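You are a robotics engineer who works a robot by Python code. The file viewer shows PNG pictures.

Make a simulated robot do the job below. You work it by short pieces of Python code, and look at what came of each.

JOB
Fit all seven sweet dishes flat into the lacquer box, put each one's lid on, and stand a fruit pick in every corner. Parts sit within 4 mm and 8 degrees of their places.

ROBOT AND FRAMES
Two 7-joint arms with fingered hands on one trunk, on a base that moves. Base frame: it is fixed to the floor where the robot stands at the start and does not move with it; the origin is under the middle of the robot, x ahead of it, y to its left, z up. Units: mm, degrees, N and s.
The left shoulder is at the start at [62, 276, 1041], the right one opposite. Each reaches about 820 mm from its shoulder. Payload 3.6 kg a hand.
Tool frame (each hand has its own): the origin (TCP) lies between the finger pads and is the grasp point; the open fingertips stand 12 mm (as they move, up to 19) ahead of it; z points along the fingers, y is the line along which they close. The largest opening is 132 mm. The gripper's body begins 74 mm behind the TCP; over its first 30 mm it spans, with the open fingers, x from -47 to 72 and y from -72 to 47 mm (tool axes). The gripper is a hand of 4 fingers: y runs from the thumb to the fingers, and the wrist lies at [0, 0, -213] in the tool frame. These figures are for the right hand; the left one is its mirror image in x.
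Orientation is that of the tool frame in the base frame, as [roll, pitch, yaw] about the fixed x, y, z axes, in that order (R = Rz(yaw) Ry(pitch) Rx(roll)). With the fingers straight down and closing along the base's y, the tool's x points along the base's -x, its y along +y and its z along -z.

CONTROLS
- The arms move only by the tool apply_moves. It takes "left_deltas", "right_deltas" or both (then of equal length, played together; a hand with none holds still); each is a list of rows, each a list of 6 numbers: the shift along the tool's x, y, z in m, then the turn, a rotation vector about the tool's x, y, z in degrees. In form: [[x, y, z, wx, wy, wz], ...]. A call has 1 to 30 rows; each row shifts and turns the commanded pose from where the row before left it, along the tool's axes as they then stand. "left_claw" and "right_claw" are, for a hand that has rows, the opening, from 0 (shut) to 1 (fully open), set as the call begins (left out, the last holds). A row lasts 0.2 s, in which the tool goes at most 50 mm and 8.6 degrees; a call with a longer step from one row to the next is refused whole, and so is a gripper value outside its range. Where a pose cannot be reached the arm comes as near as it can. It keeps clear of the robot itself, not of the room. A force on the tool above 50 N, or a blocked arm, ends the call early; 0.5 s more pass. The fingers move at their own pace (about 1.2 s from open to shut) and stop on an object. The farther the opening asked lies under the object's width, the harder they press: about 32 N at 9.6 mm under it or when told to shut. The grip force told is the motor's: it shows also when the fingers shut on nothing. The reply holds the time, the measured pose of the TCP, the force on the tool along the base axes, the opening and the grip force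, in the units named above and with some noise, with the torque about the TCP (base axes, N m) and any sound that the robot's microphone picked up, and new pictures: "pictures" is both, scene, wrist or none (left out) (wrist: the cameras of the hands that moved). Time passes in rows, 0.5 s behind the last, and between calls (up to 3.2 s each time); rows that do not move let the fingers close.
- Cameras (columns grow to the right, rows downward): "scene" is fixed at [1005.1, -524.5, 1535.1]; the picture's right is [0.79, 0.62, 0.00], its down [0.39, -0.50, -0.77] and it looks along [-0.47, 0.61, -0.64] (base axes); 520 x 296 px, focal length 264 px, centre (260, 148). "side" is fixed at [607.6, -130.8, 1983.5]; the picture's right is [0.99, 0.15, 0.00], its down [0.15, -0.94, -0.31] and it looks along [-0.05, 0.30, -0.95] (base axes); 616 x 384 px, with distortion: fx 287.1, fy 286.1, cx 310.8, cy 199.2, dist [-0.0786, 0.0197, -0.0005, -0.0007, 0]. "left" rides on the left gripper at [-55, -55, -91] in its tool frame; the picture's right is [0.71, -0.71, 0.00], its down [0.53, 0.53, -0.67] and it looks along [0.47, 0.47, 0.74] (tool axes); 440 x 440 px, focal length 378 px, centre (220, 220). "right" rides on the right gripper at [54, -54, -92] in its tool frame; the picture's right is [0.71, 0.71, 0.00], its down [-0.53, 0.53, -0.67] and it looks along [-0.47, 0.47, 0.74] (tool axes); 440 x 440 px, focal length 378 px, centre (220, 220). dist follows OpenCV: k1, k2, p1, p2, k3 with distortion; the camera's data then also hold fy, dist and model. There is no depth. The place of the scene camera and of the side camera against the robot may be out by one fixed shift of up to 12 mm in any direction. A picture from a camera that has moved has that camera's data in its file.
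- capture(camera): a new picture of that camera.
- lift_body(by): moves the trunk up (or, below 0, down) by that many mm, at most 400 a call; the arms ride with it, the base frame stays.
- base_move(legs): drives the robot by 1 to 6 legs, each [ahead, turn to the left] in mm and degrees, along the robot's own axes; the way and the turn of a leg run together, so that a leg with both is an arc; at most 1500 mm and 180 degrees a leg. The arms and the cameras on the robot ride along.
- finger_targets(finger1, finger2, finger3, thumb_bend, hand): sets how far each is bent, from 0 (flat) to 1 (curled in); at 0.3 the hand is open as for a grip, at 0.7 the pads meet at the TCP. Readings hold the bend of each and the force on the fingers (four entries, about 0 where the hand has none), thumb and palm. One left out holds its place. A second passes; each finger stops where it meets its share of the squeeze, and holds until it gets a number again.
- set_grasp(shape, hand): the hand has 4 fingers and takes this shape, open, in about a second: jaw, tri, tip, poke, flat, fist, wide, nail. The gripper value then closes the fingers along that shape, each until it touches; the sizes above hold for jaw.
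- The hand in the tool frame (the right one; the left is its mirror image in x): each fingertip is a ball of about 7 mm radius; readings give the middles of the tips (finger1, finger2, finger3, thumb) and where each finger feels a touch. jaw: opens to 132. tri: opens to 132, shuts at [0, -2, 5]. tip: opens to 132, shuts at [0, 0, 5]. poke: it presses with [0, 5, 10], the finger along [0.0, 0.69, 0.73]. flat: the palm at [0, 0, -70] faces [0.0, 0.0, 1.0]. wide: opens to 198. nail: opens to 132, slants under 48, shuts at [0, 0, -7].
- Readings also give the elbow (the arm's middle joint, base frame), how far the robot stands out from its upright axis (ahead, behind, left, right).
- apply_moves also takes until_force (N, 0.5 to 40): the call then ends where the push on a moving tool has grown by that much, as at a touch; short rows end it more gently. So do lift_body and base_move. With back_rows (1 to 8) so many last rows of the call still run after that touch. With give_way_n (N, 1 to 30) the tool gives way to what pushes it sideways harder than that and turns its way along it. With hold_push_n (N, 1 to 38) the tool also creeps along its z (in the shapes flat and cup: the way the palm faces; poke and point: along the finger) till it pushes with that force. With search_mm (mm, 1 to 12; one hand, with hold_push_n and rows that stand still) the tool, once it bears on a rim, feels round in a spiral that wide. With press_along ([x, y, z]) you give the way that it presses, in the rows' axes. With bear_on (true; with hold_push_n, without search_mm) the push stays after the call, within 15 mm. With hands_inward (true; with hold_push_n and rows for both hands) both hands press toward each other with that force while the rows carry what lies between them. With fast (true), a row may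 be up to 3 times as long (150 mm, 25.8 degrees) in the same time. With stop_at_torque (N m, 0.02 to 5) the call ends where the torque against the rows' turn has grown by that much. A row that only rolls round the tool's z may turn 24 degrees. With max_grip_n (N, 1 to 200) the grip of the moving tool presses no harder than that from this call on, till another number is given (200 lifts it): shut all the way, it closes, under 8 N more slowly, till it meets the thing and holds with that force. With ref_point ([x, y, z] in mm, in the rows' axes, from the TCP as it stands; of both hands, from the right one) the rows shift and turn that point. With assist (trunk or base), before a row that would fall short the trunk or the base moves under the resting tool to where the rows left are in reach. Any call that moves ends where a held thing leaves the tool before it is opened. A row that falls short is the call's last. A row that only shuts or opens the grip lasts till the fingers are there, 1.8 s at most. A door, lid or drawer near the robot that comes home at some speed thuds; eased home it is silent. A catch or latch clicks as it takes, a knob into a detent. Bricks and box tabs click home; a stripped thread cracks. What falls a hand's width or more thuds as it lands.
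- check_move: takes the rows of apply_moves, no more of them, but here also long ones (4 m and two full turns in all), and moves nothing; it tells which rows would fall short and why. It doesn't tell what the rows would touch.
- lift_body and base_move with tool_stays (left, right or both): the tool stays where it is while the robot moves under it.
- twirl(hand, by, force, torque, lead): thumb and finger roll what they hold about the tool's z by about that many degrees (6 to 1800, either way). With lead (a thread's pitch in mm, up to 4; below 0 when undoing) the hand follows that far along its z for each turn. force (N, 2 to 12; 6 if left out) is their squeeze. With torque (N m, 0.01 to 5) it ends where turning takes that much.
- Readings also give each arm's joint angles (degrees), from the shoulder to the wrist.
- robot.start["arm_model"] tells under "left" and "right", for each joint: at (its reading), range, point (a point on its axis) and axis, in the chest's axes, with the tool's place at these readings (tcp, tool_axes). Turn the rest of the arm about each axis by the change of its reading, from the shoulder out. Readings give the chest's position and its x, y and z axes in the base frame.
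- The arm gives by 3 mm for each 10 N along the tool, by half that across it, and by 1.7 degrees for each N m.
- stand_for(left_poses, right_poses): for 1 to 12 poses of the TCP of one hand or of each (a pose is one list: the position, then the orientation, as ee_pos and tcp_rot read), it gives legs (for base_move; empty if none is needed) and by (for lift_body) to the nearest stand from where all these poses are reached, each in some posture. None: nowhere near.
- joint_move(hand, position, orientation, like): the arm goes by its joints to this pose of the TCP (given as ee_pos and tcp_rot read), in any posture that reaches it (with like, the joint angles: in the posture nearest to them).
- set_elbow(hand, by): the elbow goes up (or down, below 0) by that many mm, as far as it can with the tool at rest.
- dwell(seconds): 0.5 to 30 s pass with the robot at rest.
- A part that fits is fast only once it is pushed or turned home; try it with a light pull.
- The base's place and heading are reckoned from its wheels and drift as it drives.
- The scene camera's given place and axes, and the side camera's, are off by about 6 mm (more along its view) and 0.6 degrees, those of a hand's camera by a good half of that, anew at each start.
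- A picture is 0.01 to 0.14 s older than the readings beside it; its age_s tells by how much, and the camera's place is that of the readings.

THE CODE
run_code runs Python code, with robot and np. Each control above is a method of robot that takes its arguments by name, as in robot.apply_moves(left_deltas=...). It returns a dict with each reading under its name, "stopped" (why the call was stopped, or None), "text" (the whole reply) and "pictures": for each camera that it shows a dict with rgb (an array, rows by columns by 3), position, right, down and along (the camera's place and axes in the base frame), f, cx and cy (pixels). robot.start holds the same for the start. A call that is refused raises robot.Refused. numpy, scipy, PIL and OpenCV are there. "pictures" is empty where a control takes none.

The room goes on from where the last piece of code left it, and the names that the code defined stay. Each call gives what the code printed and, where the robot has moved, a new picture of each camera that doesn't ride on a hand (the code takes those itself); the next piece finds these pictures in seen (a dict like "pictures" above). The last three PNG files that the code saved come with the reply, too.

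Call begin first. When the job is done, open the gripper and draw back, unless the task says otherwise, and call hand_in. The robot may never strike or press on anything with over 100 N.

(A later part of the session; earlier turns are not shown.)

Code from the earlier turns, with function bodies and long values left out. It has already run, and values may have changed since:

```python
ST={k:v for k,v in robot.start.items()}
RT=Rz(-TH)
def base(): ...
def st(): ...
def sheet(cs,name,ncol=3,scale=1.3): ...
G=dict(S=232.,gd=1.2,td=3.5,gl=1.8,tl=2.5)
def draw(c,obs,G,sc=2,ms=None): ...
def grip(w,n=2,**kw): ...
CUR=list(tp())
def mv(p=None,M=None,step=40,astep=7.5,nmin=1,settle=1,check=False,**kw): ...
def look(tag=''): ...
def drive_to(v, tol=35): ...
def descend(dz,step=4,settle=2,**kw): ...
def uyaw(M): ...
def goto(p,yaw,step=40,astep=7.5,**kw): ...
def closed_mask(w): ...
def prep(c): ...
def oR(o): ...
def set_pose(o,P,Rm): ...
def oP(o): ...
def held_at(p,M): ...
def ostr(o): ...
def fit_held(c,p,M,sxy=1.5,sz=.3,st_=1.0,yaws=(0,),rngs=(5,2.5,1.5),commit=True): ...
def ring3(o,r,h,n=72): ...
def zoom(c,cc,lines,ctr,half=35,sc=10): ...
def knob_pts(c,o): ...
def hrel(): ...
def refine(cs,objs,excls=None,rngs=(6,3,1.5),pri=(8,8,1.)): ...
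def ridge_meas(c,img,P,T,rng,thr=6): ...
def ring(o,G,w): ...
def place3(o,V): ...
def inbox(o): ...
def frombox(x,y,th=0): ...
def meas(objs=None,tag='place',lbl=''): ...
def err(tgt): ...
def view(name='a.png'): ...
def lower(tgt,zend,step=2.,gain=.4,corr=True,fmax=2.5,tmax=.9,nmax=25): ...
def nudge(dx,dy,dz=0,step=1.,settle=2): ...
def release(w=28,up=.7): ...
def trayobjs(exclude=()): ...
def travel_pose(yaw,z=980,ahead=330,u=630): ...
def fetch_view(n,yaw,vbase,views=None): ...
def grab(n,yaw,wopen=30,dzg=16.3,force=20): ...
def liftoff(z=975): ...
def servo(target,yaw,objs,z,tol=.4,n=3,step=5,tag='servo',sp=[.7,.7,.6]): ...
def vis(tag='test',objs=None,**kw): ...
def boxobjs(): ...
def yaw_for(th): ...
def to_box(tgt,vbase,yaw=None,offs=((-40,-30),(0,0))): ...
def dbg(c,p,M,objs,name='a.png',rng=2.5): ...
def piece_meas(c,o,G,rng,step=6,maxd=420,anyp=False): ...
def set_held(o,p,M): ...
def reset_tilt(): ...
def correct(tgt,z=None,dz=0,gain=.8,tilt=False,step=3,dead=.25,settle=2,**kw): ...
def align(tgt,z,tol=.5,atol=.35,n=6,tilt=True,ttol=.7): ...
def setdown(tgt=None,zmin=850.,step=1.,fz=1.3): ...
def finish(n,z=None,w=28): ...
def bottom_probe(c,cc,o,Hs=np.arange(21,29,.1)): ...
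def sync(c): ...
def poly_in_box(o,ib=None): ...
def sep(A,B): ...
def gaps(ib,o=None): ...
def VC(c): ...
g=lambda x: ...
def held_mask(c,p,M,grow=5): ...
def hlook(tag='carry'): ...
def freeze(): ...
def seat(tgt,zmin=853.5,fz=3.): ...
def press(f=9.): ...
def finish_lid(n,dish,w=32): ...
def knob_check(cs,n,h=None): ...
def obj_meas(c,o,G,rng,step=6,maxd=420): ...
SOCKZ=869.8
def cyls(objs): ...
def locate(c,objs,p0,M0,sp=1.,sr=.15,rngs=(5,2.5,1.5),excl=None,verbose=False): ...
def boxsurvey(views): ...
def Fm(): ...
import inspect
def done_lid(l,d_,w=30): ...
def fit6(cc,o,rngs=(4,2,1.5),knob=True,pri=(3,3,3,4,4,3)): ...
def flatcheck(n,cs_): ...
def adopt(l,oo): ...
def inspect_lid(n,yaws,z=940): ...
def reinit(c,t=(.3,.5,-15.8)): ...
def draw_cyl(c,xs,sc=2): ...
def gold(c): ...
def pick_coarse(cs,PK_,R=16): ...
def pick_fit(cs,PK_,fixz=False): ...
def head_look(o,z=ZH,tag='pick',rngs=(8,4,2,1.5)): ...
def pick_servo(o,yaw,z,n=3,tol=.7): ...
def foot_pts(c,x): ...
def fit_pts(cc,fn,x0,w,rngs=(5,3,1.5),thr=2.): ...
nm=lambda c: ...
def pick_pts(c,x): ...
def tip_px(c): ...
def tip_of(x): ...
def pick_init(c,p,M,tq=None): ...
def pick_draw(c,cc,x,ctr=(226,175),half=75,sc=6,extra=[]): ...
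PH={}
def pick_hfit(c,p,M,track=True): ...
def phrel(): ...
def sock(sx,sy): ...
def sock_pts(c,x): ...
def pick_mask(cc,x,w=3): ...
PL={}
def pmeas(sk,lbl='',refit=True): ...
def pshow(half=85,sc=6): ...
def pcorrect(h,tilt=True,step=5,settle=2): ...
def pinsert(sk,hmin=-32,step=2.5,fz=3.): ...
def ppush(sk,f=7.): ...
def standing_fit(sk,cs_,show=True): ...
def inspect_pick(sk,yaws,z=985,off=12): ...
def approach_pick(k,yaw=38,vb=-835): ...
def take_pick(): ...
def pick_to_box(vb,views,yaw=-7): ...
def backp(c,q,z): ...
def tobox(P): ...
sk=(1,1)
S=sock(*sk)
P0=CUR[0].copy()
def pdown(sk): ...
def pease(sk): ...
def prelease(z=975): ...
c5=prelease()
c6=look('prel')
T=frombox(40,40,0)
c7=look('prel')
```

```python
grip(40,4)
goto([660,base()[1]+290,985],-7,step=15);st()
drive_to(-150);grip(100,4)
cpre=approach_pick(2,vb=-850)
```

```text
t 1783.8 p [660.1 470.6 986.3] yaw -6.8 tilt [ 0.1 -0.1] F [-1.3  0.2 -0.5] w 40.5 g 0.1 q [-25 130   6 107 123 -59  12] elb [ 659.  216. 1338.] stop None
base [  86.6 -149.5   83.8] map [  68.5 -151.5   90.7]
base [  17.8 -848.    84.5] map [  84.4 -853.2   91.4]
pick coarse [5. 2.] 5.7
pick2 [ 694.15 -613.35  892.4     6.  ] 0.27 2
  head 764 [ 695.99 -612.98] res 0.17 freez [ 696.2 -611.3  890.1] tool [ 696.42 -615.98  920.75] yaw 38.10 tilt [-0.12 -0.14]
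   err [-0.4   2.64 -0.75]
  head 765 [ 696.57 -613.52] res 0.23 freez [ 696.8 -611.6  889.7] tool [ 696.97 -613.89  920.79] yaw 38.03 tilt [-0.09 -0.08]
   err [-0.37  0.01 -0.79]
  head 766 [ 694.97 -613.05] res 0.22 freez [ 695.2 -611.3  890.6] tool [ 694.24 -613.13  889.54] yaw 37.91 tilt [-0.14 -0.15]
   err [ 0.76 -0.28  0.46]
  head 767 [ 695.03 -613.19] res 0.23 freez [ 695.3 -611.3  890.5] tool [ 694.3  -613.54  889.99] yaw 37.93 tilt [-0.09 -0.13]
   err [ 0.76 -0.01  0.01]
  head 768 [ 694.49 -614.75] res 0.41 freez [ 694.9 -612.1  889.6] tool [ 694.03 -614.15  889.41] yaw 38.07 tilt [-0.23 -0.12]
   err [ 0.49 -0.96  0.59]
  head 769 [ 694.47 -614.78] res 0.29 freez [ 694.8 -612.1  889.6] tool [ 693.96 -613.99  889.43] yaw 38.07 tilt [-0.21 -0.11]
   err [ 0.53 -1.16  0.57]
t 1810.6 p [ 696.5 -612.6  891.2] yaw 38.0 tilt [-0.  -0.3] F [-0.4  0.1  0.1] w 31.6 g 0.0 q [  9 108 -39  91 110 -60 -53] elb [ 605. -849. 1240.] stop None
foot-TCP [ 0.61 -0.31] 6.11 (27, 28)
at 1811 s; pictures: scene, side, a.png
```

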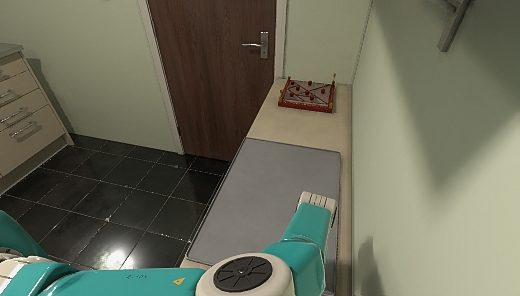

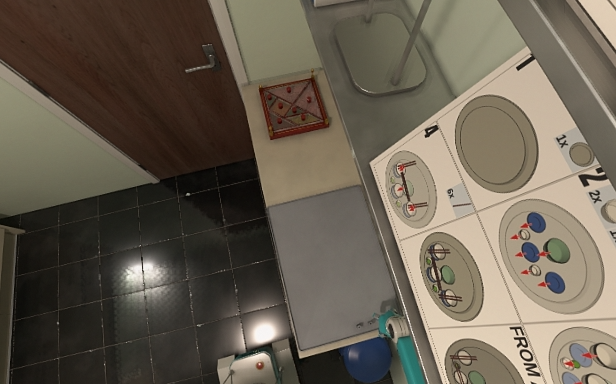

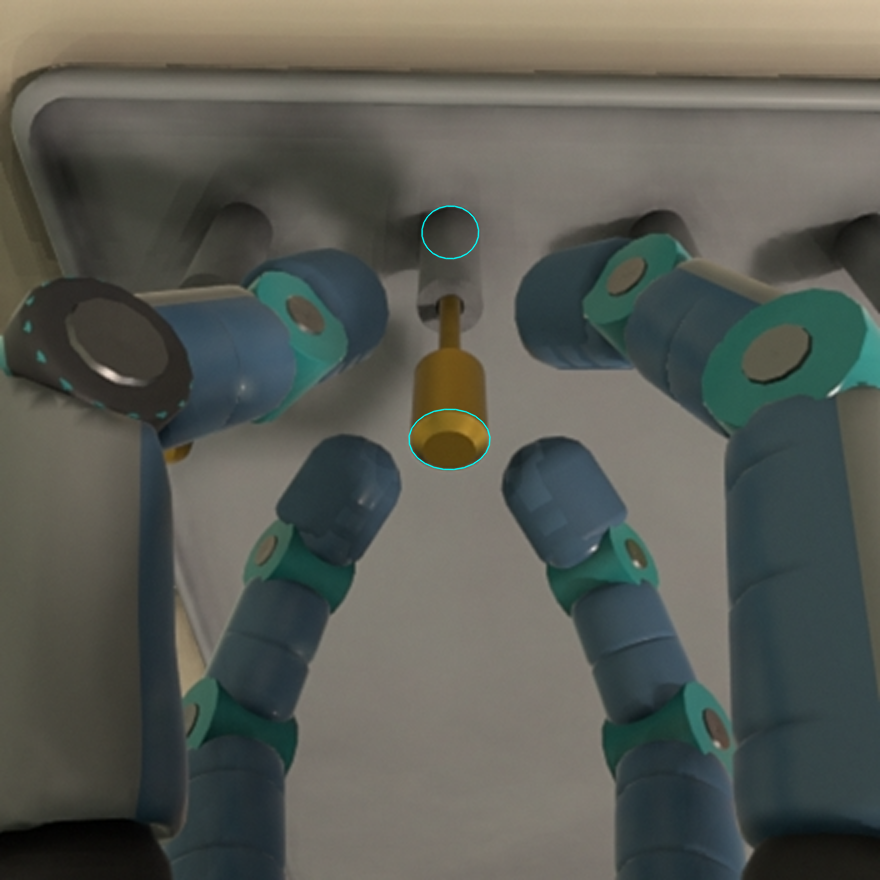

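```python
im=take_pick()
cs=pick_to_box(-60,((20,-20),(70,-70)))
sk=(1,-1);S=sock(*sk)
mv([CUR[0][0],CUR[0][1],972],step=10)
mv([S[0],S[1],SOCKZ+65+32],step=7,check=True,until_force=8);st();print(ST['text'].split('stands out: ')[1].split('\n')[0])
pmeas(sk);pcorrect(22,step=3);pmeas(sk)
sheet([draw(PL['cc'],boxobjs(),G),pshow(88,5)],'a.png',2,1)
```

```text
grip 7.5 [14.8, 15.7, 14.3, 0.0, 15.4, 0.1] [[9.2, 0.2, 5.6], [-0.1, 10.4, 5.3], [-10.1, -0.3, 3.2], [0.3, -8.8, 4.6]] [ 0.  -0.4  0.6]
[-0.4  0.6  0.3]
ring [0.53 0.25 3.16] tip [ -0.48  -1.   -63.83] q (32, 8, 27)
ring [0.53 0.26 3.14] tip [ -0.4   -0.98 -63.85] q (32, 8, 27)
base [ 96.5 -81.9  83. ] map [ 65.4 -85.9  89.9]
ring [0.47 0.07 3.06] tip [  0.21  -0.49 -63.94] q (32, 8, 24)
ring [0.55 0.19 2.89] tip [  0.47  -0.29 -64.11] q (22, 8, 26)
coarse [ 0.  -4.5] -0.7 score 3490 next 1511
refine [-0.26 -0.24  0.08] sd [0.41 0.41 0.06] pts [(164, 164), (130, 131)] max corr [0.38 0.49 0.58 0.   0.04 0.02]
t 1833.0 p [784.1 291.9 999.4] yaw -7.0 tilt [-0.4 -0.1] F [ 0.2 -0.4  0. ] w 7.7 g 16.2 q [  49   79  -29   61   80 -103  -10] elb [ 675.   29. 1158.] stop None
t 1838.3 p [832.7 221.9 966.4] yaw -7.0 tilt [-0.4 -0.1] F [ 1.5  0.7 -0.5] w 7.8 g 16.0 q [ 32  87 -24  63  87 -95 -17] elb [ 689.  -27. 1160.] stop None
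[437.0, 257.0, 544.0, 742.0]
#774 tip-sock [ 0.84  0.27 31.61] ring-sock [ 1.12  1.12 98.61] tilt [-0.73  0.24] | sockfit [ 0.2  -0.34] r 7.95 (44, 45) | n 61 pq (30, 8, 25) hz 3.2 F [ 1.5  0.7 -0.5]
#775 tip-sock [-0.62 -1.02 23.96] ring-sock [-0.15 -0.58 90.96] tilt [-0.38  0.4 ] | sockfit [ 0.29 -0.35] r 8.01 (43, 44) | n 58 pq (28, 8, 24) hz 3.2 F [ 0.7  0.1 -0.7]
at 1840 s; pictures: scene, side, a.png
```

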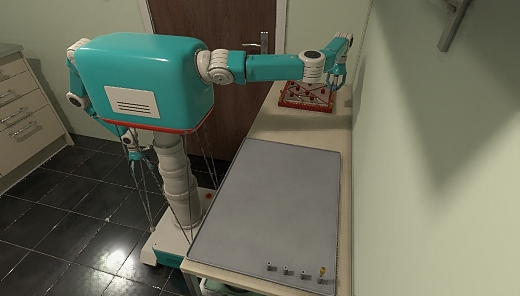

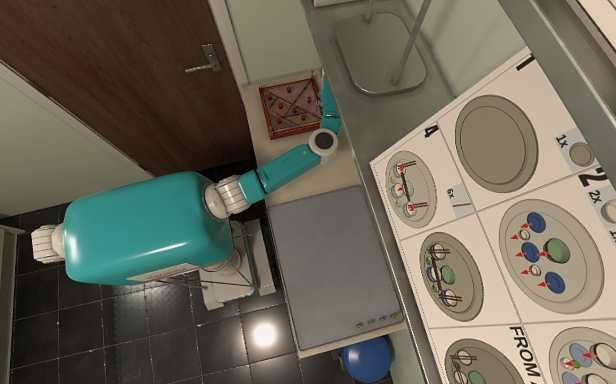

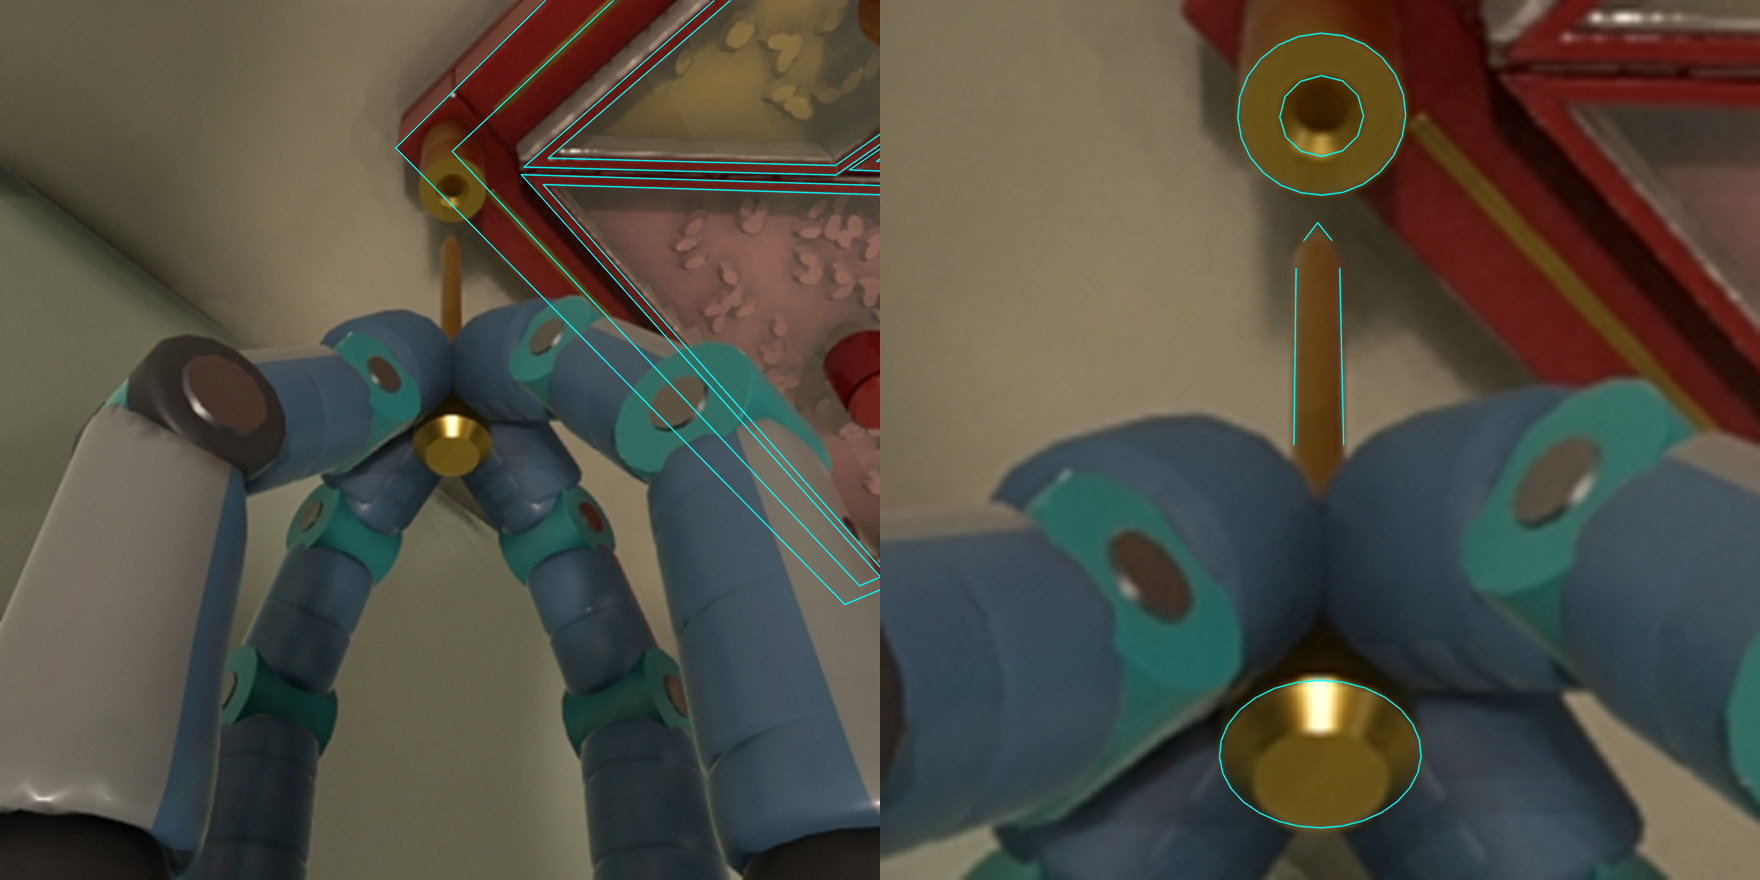

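```python
pdown(sk)
```

```text
#776 tip-sock [-0.83  0.63 13.87] ring-sock [-0.59  1.24 80.87] tilt [-0.52  0.21] | sockfit [ 0.24 -0.39] r 7.98 (37, 38) | n 54 pq (23, 6, 26) hz 2.9 F [ 0.6 -1.1 -0.4]
#777 tip-sock [-0.37  0.91  7.13] ring-sock [-0.43  1.22 74.12] tilt [-0.26 -0.05] | sockfit [ 0.27 -0.37] r 7.98 (36, 38) | n 52 pq ('kept', 21, 4, 25) hz 2.9 F [ 0.5 -0.4 -0.4]
#778 tip-sock [1.36 1.08 1.71] ring-sock [ 1.33  1.47 68.71] tilt [-0.34 -0.03] | sockfit [ 0.22 -0.36] r 7.92 (34, 39) | n 55 pq ('kept', 27, 4, 21) hz 2.9 F [-0.8 -0.2 -1. ]
#779 tip-sock [ 0.36 -1.15  3.94] ring-sock [ 0.21 -0.83 70.94] tilt [-0.27 -0.13] | sockfit [ 0.17 -0.4 ] r 7.99 (37, 38) | n 57 pq ('kept', 22, 5, 24) hz 2.9 F [-1.1  1.   0.1]
#780 tip-sock [-0.63 -0.29  3.75] ring-sock [-6.000e-01  6.000e-02  7.075e+01] tilt [-0.3   0.02] | sockfit [ 0.26 -0.36] r 8.01 (35, 36) | n 58 pq ('kept', 29, 6, 22) hz 2.9 F [ 0.4 -0.7 -0.3]
#781 tip-sock [-0.47  0.04  1.43] ring-sock [-0.39  0.33 68.43] tilt [-0.25  0.07] | sockfit [ 0.3  -0.36] r 7.99 (32, 38) | n 56 pq ('kept', 21, 5, 21) hz 2.9 F [-0.1  0.3 -0.1]
#782 tip-sock [-0.92 -0.26 -2.07] ring-sock [-0.86  0.12 64.92] tilt [-0.33  0.05] | sockfit [ 0.22 -0.46] r 7.98 (32, 34) | n 52 pq ('kept', 18, 8, 24) hz 2.9 F [-0.3  0.   0.6]
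#783 tip-sock [-0.81 -0.15 -4.32] ring-sock [-0.76  0.1  62.68] tilt [-0.21  0.03] | sockfit [ 0.19 -0.47] r 8.00 (32, 33) | n 57 pq ('kept', 17, 4, 22) hz 2.9 F [ 0.6  0.6 -0.1]
#784 tip-sock [-0.37 -0.79 -7.2 ] ring-sock [-0.35 -0.41 59.8 ] tilt [-0.33  0.02] | sockfit [ 0.26 -0.43] r 7.97 (31, 34) | n 52 pq ('kept', 19, 2, 21) hz 2.9 F [-0.5  1.   0.2]
#785 tip-sock [ 0.75  0.18 -9.71] ring-sock [ 0.75  0.61 57.29] tilt [-0.37  0.  ] | sockfit [ 0.28 -0.41] r 7.97 (34, 35) | n 53 pq ('kept', 24, 3, 22) hz 2.9 F [ 0.9 -0.3  0.2]
#786 tip-sock [  0.15  -0.94 -12.62] ring-sock [ 0.19 -0.63 54.38] tilt [-0.27  0.03] | sockfit [ 0.28 -0.44] r 7.97 (26, 28) | n 50 pq ('kept', 17, 4, 22) hz 2.9 F [-0.4  0.4  0.7]
#787 tip-sock [ -0.23  -0.69 -15.44] ring-sock [-0.21 -0.23 51.56] tilt [-0.39  0.02] | sockfit [ 0.23 -0.51] r 7.94 (22, 24) | n 50 pq ('kept', 18, 2, 22) hz 2.9 F [-0.6 -0.1 -0.5]
#788 tip-sock [  0.66   0.39 -18.02] ring-sock [ 0.69  0.8  48.97] tilt [-0.35  0.03] | sockfit [ 0.19 -0.5 ] r 7.95 (25, 27) | n 48 pq ('kept', 19, 3, 20) hz 2.9 F [-0.6 -0.8  0.7]
#789 tip-sock [ -0.3   -0.94 -17.62] ring-sock [-0.31 -0.49 49.38] tilt [-0.38 -0.01] | sockfit [ 0.27 -0.52] r 7.97 (21, 22) | n 46 pq ('kept', 18, 4, 22) hz 2.9 F [-0.2 -0.2  0.2]
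#790 tip-sock [  0.36  -0.74 -20.91] ring-sock [ 0.45 -0.38 46.09] tilt [-0.31  0.08] | sockfit [ 0.22 -0.51] r 7.93 (18, 21) | n 48 pq ('kept', 18, 2, 22) hz 2.9 F [-0.2  0.1  0. ]
#791 tip-sock [ -0.54  -0.33 -21.66] ring-sock [-4.800e-01 -3.000e-02  4.534e+01] tilt [-0.25  0.05] | sockfit [ 0.27 -0.45] r 7.95 (17, 18) | n 48 pq ('kept', 20, 4, 24) hz 2.9 F [-0.1  0.4  0.2]
#792 tip-sock [  0.    -0.45 -23.46] ring-sock [8.000e-02 2.000e-02 4.354e+01] tilt [-0.4   0.07] | sockfit [ 0.34 -0.4 ] r 7.94 (15, 18) | n 48 pq ('kept', 14, 3, 22) hz 2.9 F [ 0.5 -0.3  0.2]
#793 tip-sock [ -0.07  -0.88 -23.98] ring-sock [-0.08 -0.56 43.02] tilt [-0.27 -0.01] | sockfit [ 0.34 -0.45] r 8.01 (17, 19) | n 48 pq ('kept', 14, 4, 22) hz 2.9 F [-0.3 -0.6  1.1]
#794 tip-sock [  1.14  -0.21 -24.57] ring-sock [ 1.12  0.11 42.43] tilt [-0.28 -0.01] | sockfit [ 0.29 -0.43] r 7.96 (15, 17) | n 47 pq ('kept', 15, 4, 24) hz 2.9 F [-0.3 -0.3  2.2]
#795 tip-sock [  0.51   0.38 -24.95] ring-sock [ 0.4   0.7  42.05] tilt [-0.27 -0.09] | sockfit [ 0.35 -0.41] r 7.98 (15, 18) | n 47 pq ('kept', 17, 3, 24) hz 2.9 F [ 0.1 -1.6  6.3]
force
at 1866 s; pictures: scene, side, a.png
```

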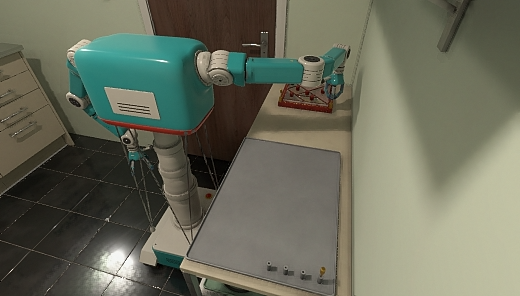

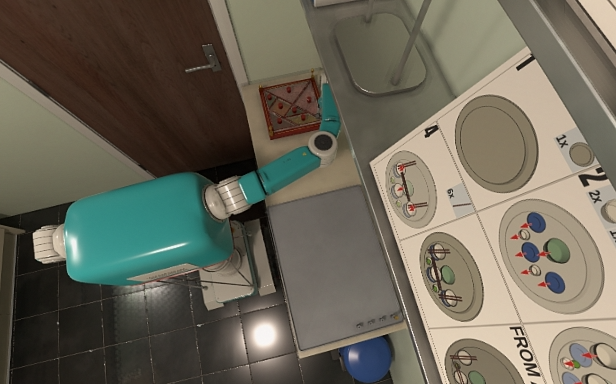

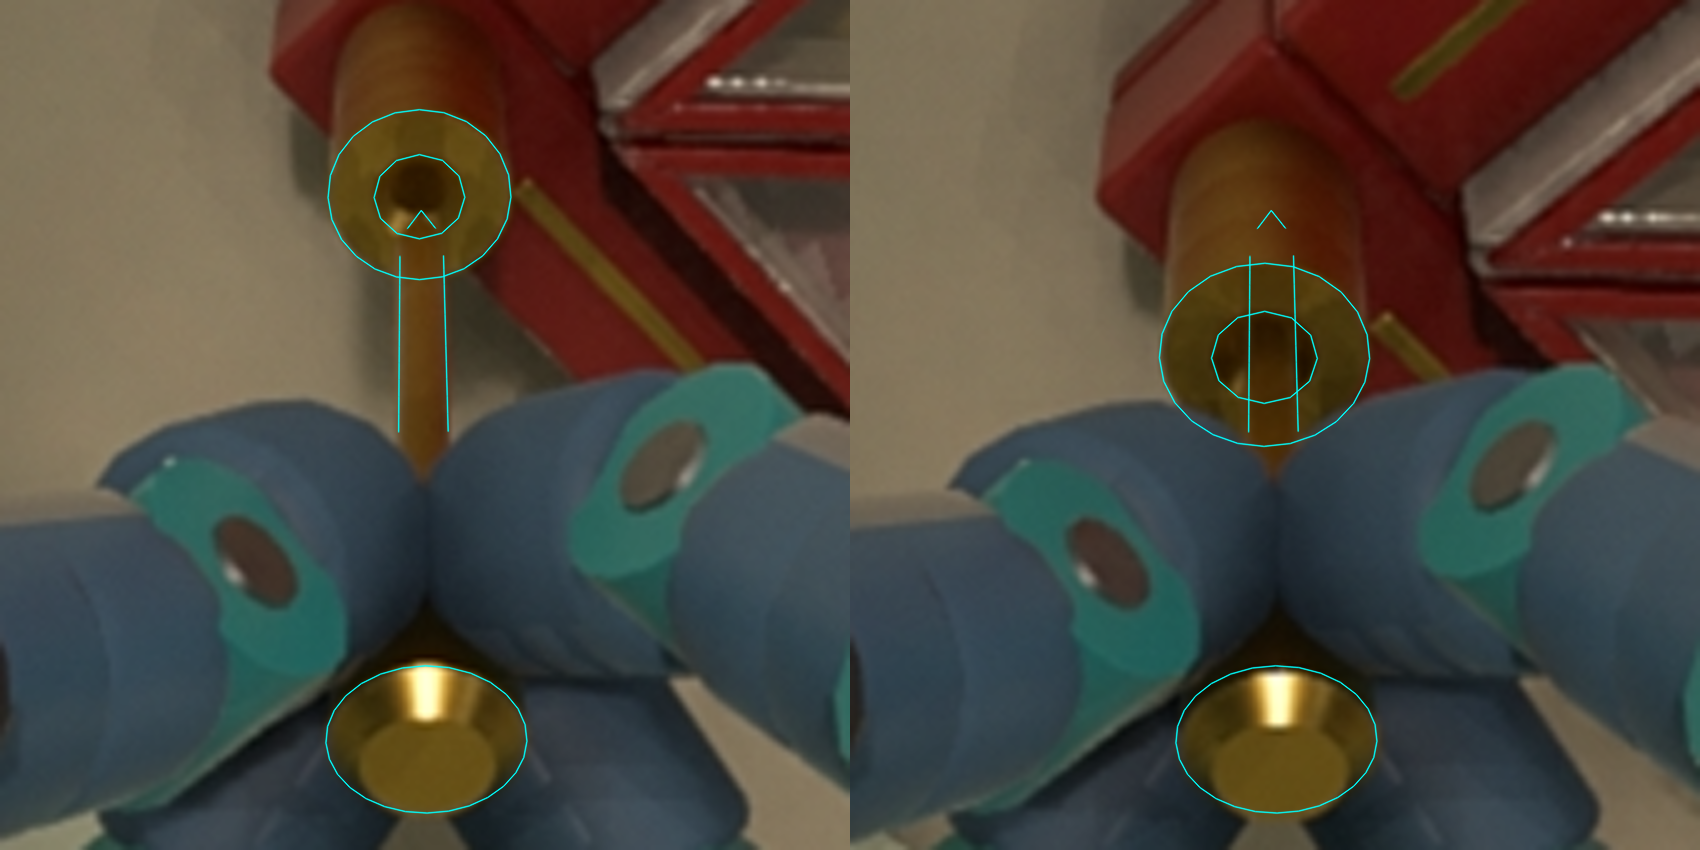

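```python
pease(sk);c5=prelease()
cs=inspect_pick(sk,(-7,-90),z=975,off=15);st()
T=frombox(0,-90,0);goto([T[0],T[1],990],-7,step=15);grip(100,4);st()
```

```text
eased #796 tip-sock [ -0.33  -1.17 -24.02] ring-sock [-0.35 -0.84 42.98] tilt [-0.28 -0.02] | sockfit [ 0.31 -0.42] r 8.01 (14, 16) | n 47 pq ('kept', 11, 3, 21) hz 2.9 F [ 0.4 -0.7  0.5]
released 33.2 [0.0, 0.1, 0.0, 0.0, 0.1, 0.1] [ 0.5  0.2 -0.5]
(1, -1) head-socket [-1.29 -0.79 43.44] lean 1.51 mm 1.3 deg res None 0 sock [ 0.37 -0.33 -0.42] (69, 80)
t 1883.4 p [819.9 231.6 973.2] yaw -90.0 tilt [-0.1  0.3] F [-0.8 -0.4 -0.3] w 33.7 g 0.0 q [ 35  87 -26  64  88 -95  68] elb [ 693.  -26. 1161.] stop None
t 1888.1 p [709.9 274.8 990.9] yaw -7.0 tilt [ 0.1 -0.1] F [-0.6  0.1 -0.3] w 99.3 g 0.1 q [  38   84  -25   85   88 -100    8] elb [ 689.   -8. 1157.] stop None
at 1888 s; pictures: scene, side, a.png
```

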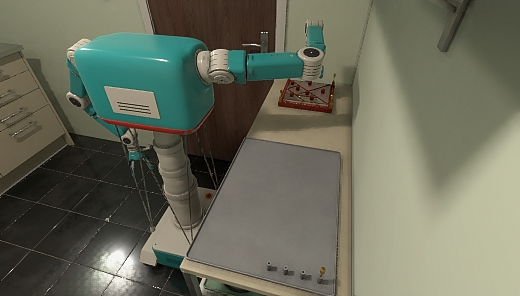

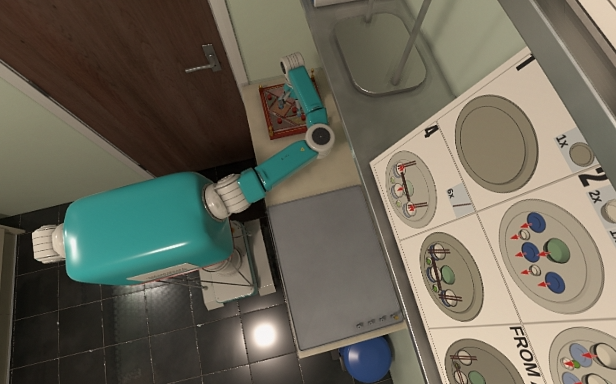

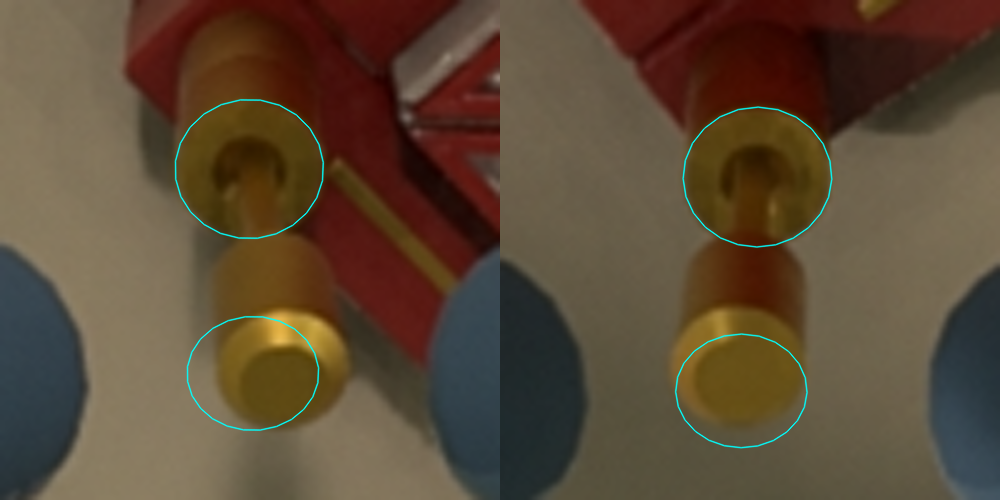

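```python
src=inspect.getsource(standing_fit).replace("x,e,k=fit_cyl(cc,np.r_[S[:2]+DD[sc.argmax()],ZR,5.9],rngs=(3,1.5),fix=(3,),h=6)",
"x,e,k=min([fit_cyl(ccn,np.r_[S[:2]+d0,ZR,5.9],rngs=(6,3,1.5,1.5),fix=(3,),h=6) for d0 in(DD[sc.argmax()],[0,0],[2,2],[2,-2],[-2,2],[-2,-2])],key=lambda a:(-a[2],a[1] if a[1] is not None else 9))")
exec(src);ims=standing_fit(sk,cs);sheet(ims,'a.png',2,1)
```

```text
(1, -1) head-socket [-3.16  0.88 43.88] lean 3.28 mm 2.8 deg res 0.11813862400161923 2 sock [ 0.37 -0.33 -0.42] (69, 80)
at 1888 s; pictures: a.png
```

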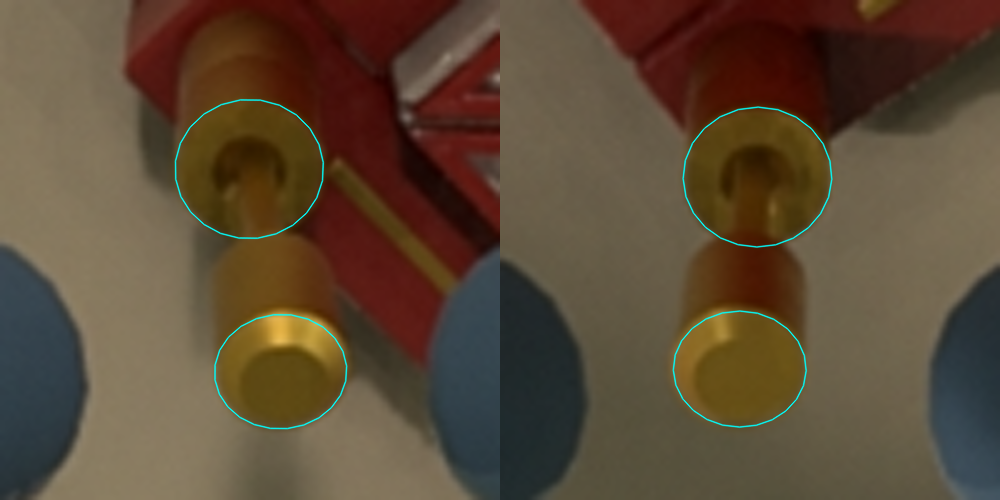

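```python
cpre=approach_pick(3,vb=-850)
```

```text
base [  -3.2 -825.7   81.2] map [  69.1 -838.2   88.7]
pick coarse [ 8.75 -2.5 ] 2.8
pick3 [ 736.84 -626.7   892.4     6.  ] 0.25 2
  head 802 [ 737.97 -627.65] res 0.29 freez [ 738.4 -624.5  888.2] tool [ 736.85 -628.16  918.67] yaw 37.97 tilt [-0.01  0.03]
   err [1.15 0.16 1.33]
  head 803 [ 737.2  -625.59] res 0.18 freez [ 737.4 -623.9  890. ] tool [ 737.16 -626.87  921.09] yaw 38.03 tilt [-0.01 -0.01]
   err [ 0.06  0.92 -1.09]
  head 804 [ 737.82 -627.19] res 0.40 freez [ 738.1 -624.8  890. ] tool [ 737.56 -627.36  889.04] yaw 37.97 tilt [ 0.11 -0.04]
   err [ 0.29 -0.19  0.96]
t 1907.6 p [ 738.3 -627.5  890.5] yaw 37.9 tilt [0. 0.] F [ 0.2 -0.6 -1. ] w 31.7 g 0.1 q [ 10 102 -35  77 110 -67 -65] elb [ 590. -854. 1211.] stop None
foot-TCP [0.42 0.71] 6.16 (27, 28)
at 1908 s; pictures: scene, side, a.png
```

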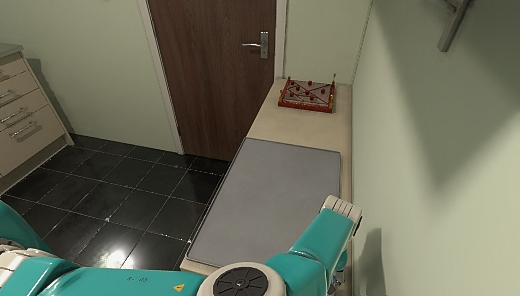

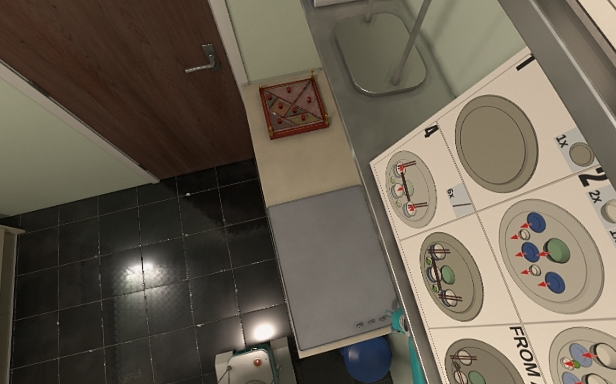

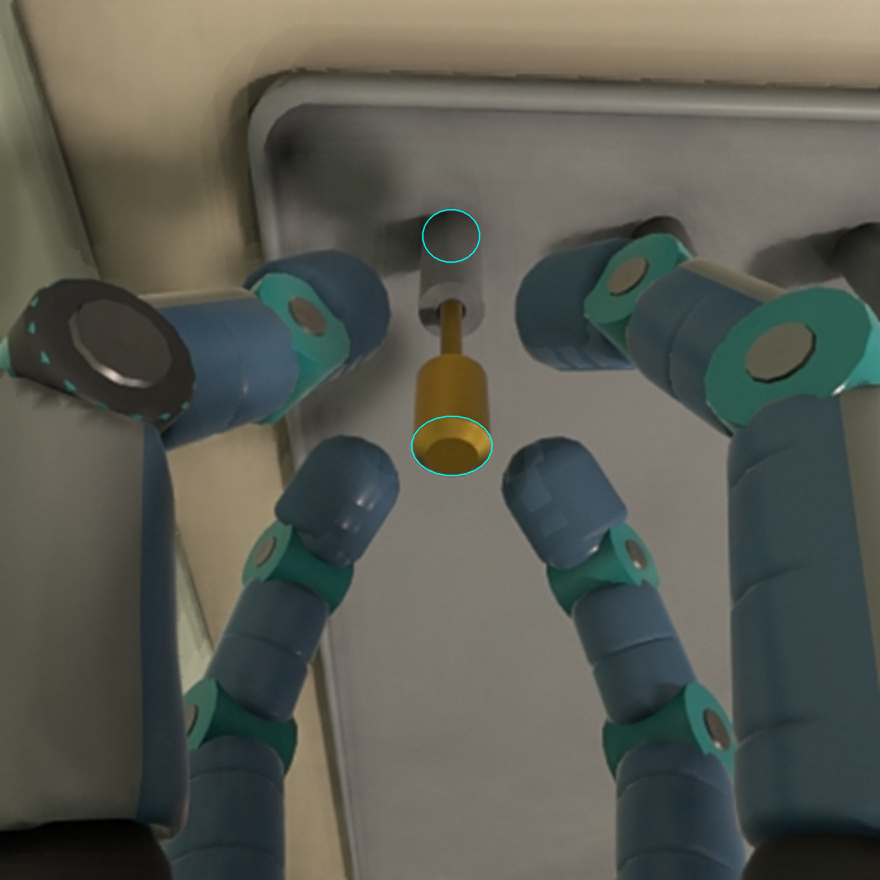

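```python
im=take_pick()
cs=pick_to_box(110,((-40,10),(-80,50)),yaw=38)
print(ST['text'].split('stands out: ')[1].split('\n')[0])
sheet([draw(VC(c),boxobjs(),G) for c in cs],'a.png',2,1)
```

```text
grip 7.1 [15.0, 15.2, 14.9, 0.0, 15.4, 0.0] [[8.6, 0.6, 5.4], [-0.1, 9.8, 5.0], [-9.8, -0.1, 4.8], [-0.2, -9.5, 4.8]] [-0.  -0.1 -0.1]
[0.2 0.4 0.2]
ring [0.24 0.24 3.95] tip [  0.19  -0.49 -63.05] q (31, 8, 27)
ring [0.48 0.33 3.79] tip [-1.00e-02 -3.70e-01 -6.32e+01] q (31, 8, 27)
base [136.4  84.6  80.7] map [79.  83.8 88.2]
ring [0.17 0.25 3.97] tip [ -0.12  -0.35 -63.03] q (30, 7, 23)
ring [-0.01  0.35  4.23] tip [  0.12  -1.17 -62.75] q (20, 8, 23)
coarse [ 4.5 -4.5] -0.7 score 3494 next 1467
refine [-0.57 -0.23  0.05] sd [0.41 0.42 0.07] pts [(141, 141), (139, 140)] max corr [0.16 0.05 0.57 0.02 0.03 0.02]
t 1929.8 p [662.5 423.7 998.1] yaw 37.9 tilt [-0.1  0.1] F [ 0.4 -1.1 -0.3] w 7.3 g 16.1 q [  42   83  -28  102   91 -101  -19] elb [ 727.  149. 1159.] stop None
[465.0, 260.0, 544.0, 639.0]
at 1930 s; pictures: scene, side, a.png
```

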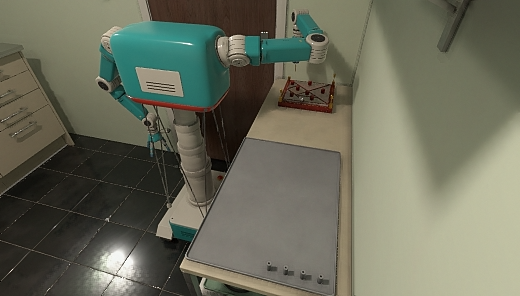

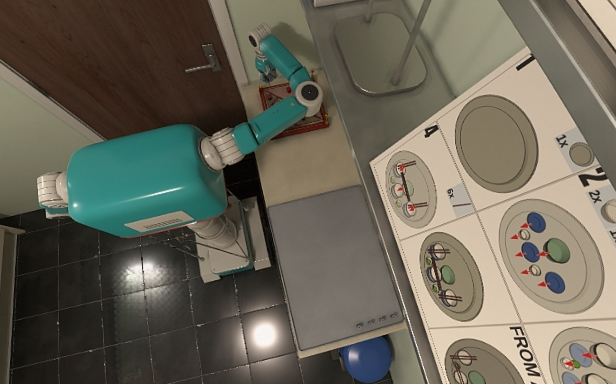

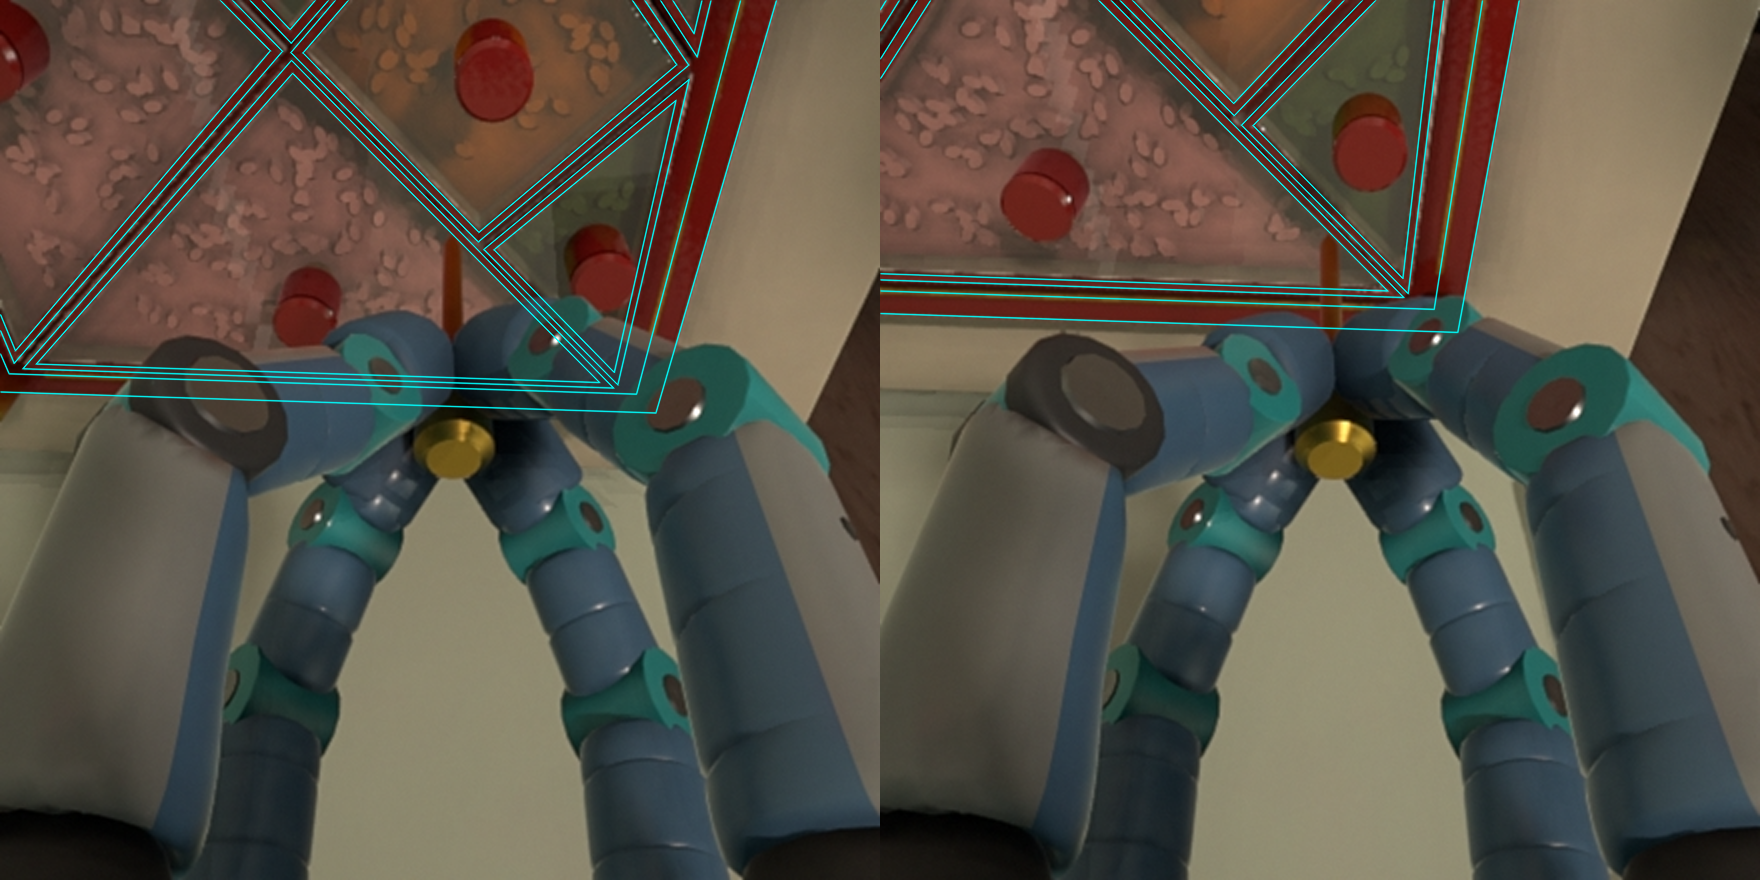

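```python
sk=(-1,1);S=sock(*sk)
mv([CUR[0][0],CUR[0][1],972],step=10)
P0=CUR[0].copy();T=np.array([S[0],S[1],SOCKZ+65+32])
for f in(.6,1.):
    mv(P0+(T-P0)*f,step=6,check=True,until_force=8);st();print(ST['text'].split('stands out: ')[1].split('\n')[0])
    if ST['stopped']: raise RuntimeError('stopped')
pmeas(sk);pcorrect(22,step=3);pmeas(sk)
sheet([draw(PL['cc'],boxobjs(),G),pshow(88,5)],'a.png',2,1)
```

```text
t 1933.7 p [646.1 469.2 972.4] yaw 37.9 tilt [-0.1  0.1] F [ 0.5 -0.   0.2] w 7.4 g 15.8 q [  48   73  -33   95   84 -102  -18] elb [ 713.  192. 1130.] stop None
[508.0, 260.0, 544.0, 621.0]
t 1935.8 p [631.6 499.  969.3] yaw 37.9 tilt [-0.1  0.1] F [ 0.2 -0.3  0.1] w 7.9 g 15.9 q [  53   67  -36   90   81 -103  -19] elb [ 701.  227. 1122.] stop None
[536.0, 260.0, 544.0, 603.0]
#809 tip-sock [-2.12 -3.6  36.45] ring-sock [ -2.42  -1.66 103.42] tilt [-1.66 -0.26] | sockfit [-0.01  0.36] r 7.98 (43, 44) | n 81 pq (29, 8, 22) hz 4.3 F [ 0.2 -0.3  0.1]
#810 tip-sock [ 0.88  1.52 21.68] ring-sock [ 1.12  0.94 88.68] tilt [0.5 0.2] | sockfit [0.06 0.31] r 7.98 (42, 43) | n 74 pq (28, 8, 23) hz 3.8 F [-0.1 -0.7 -0.4]
at 1938 s; pictures: scene, side, a.png
```

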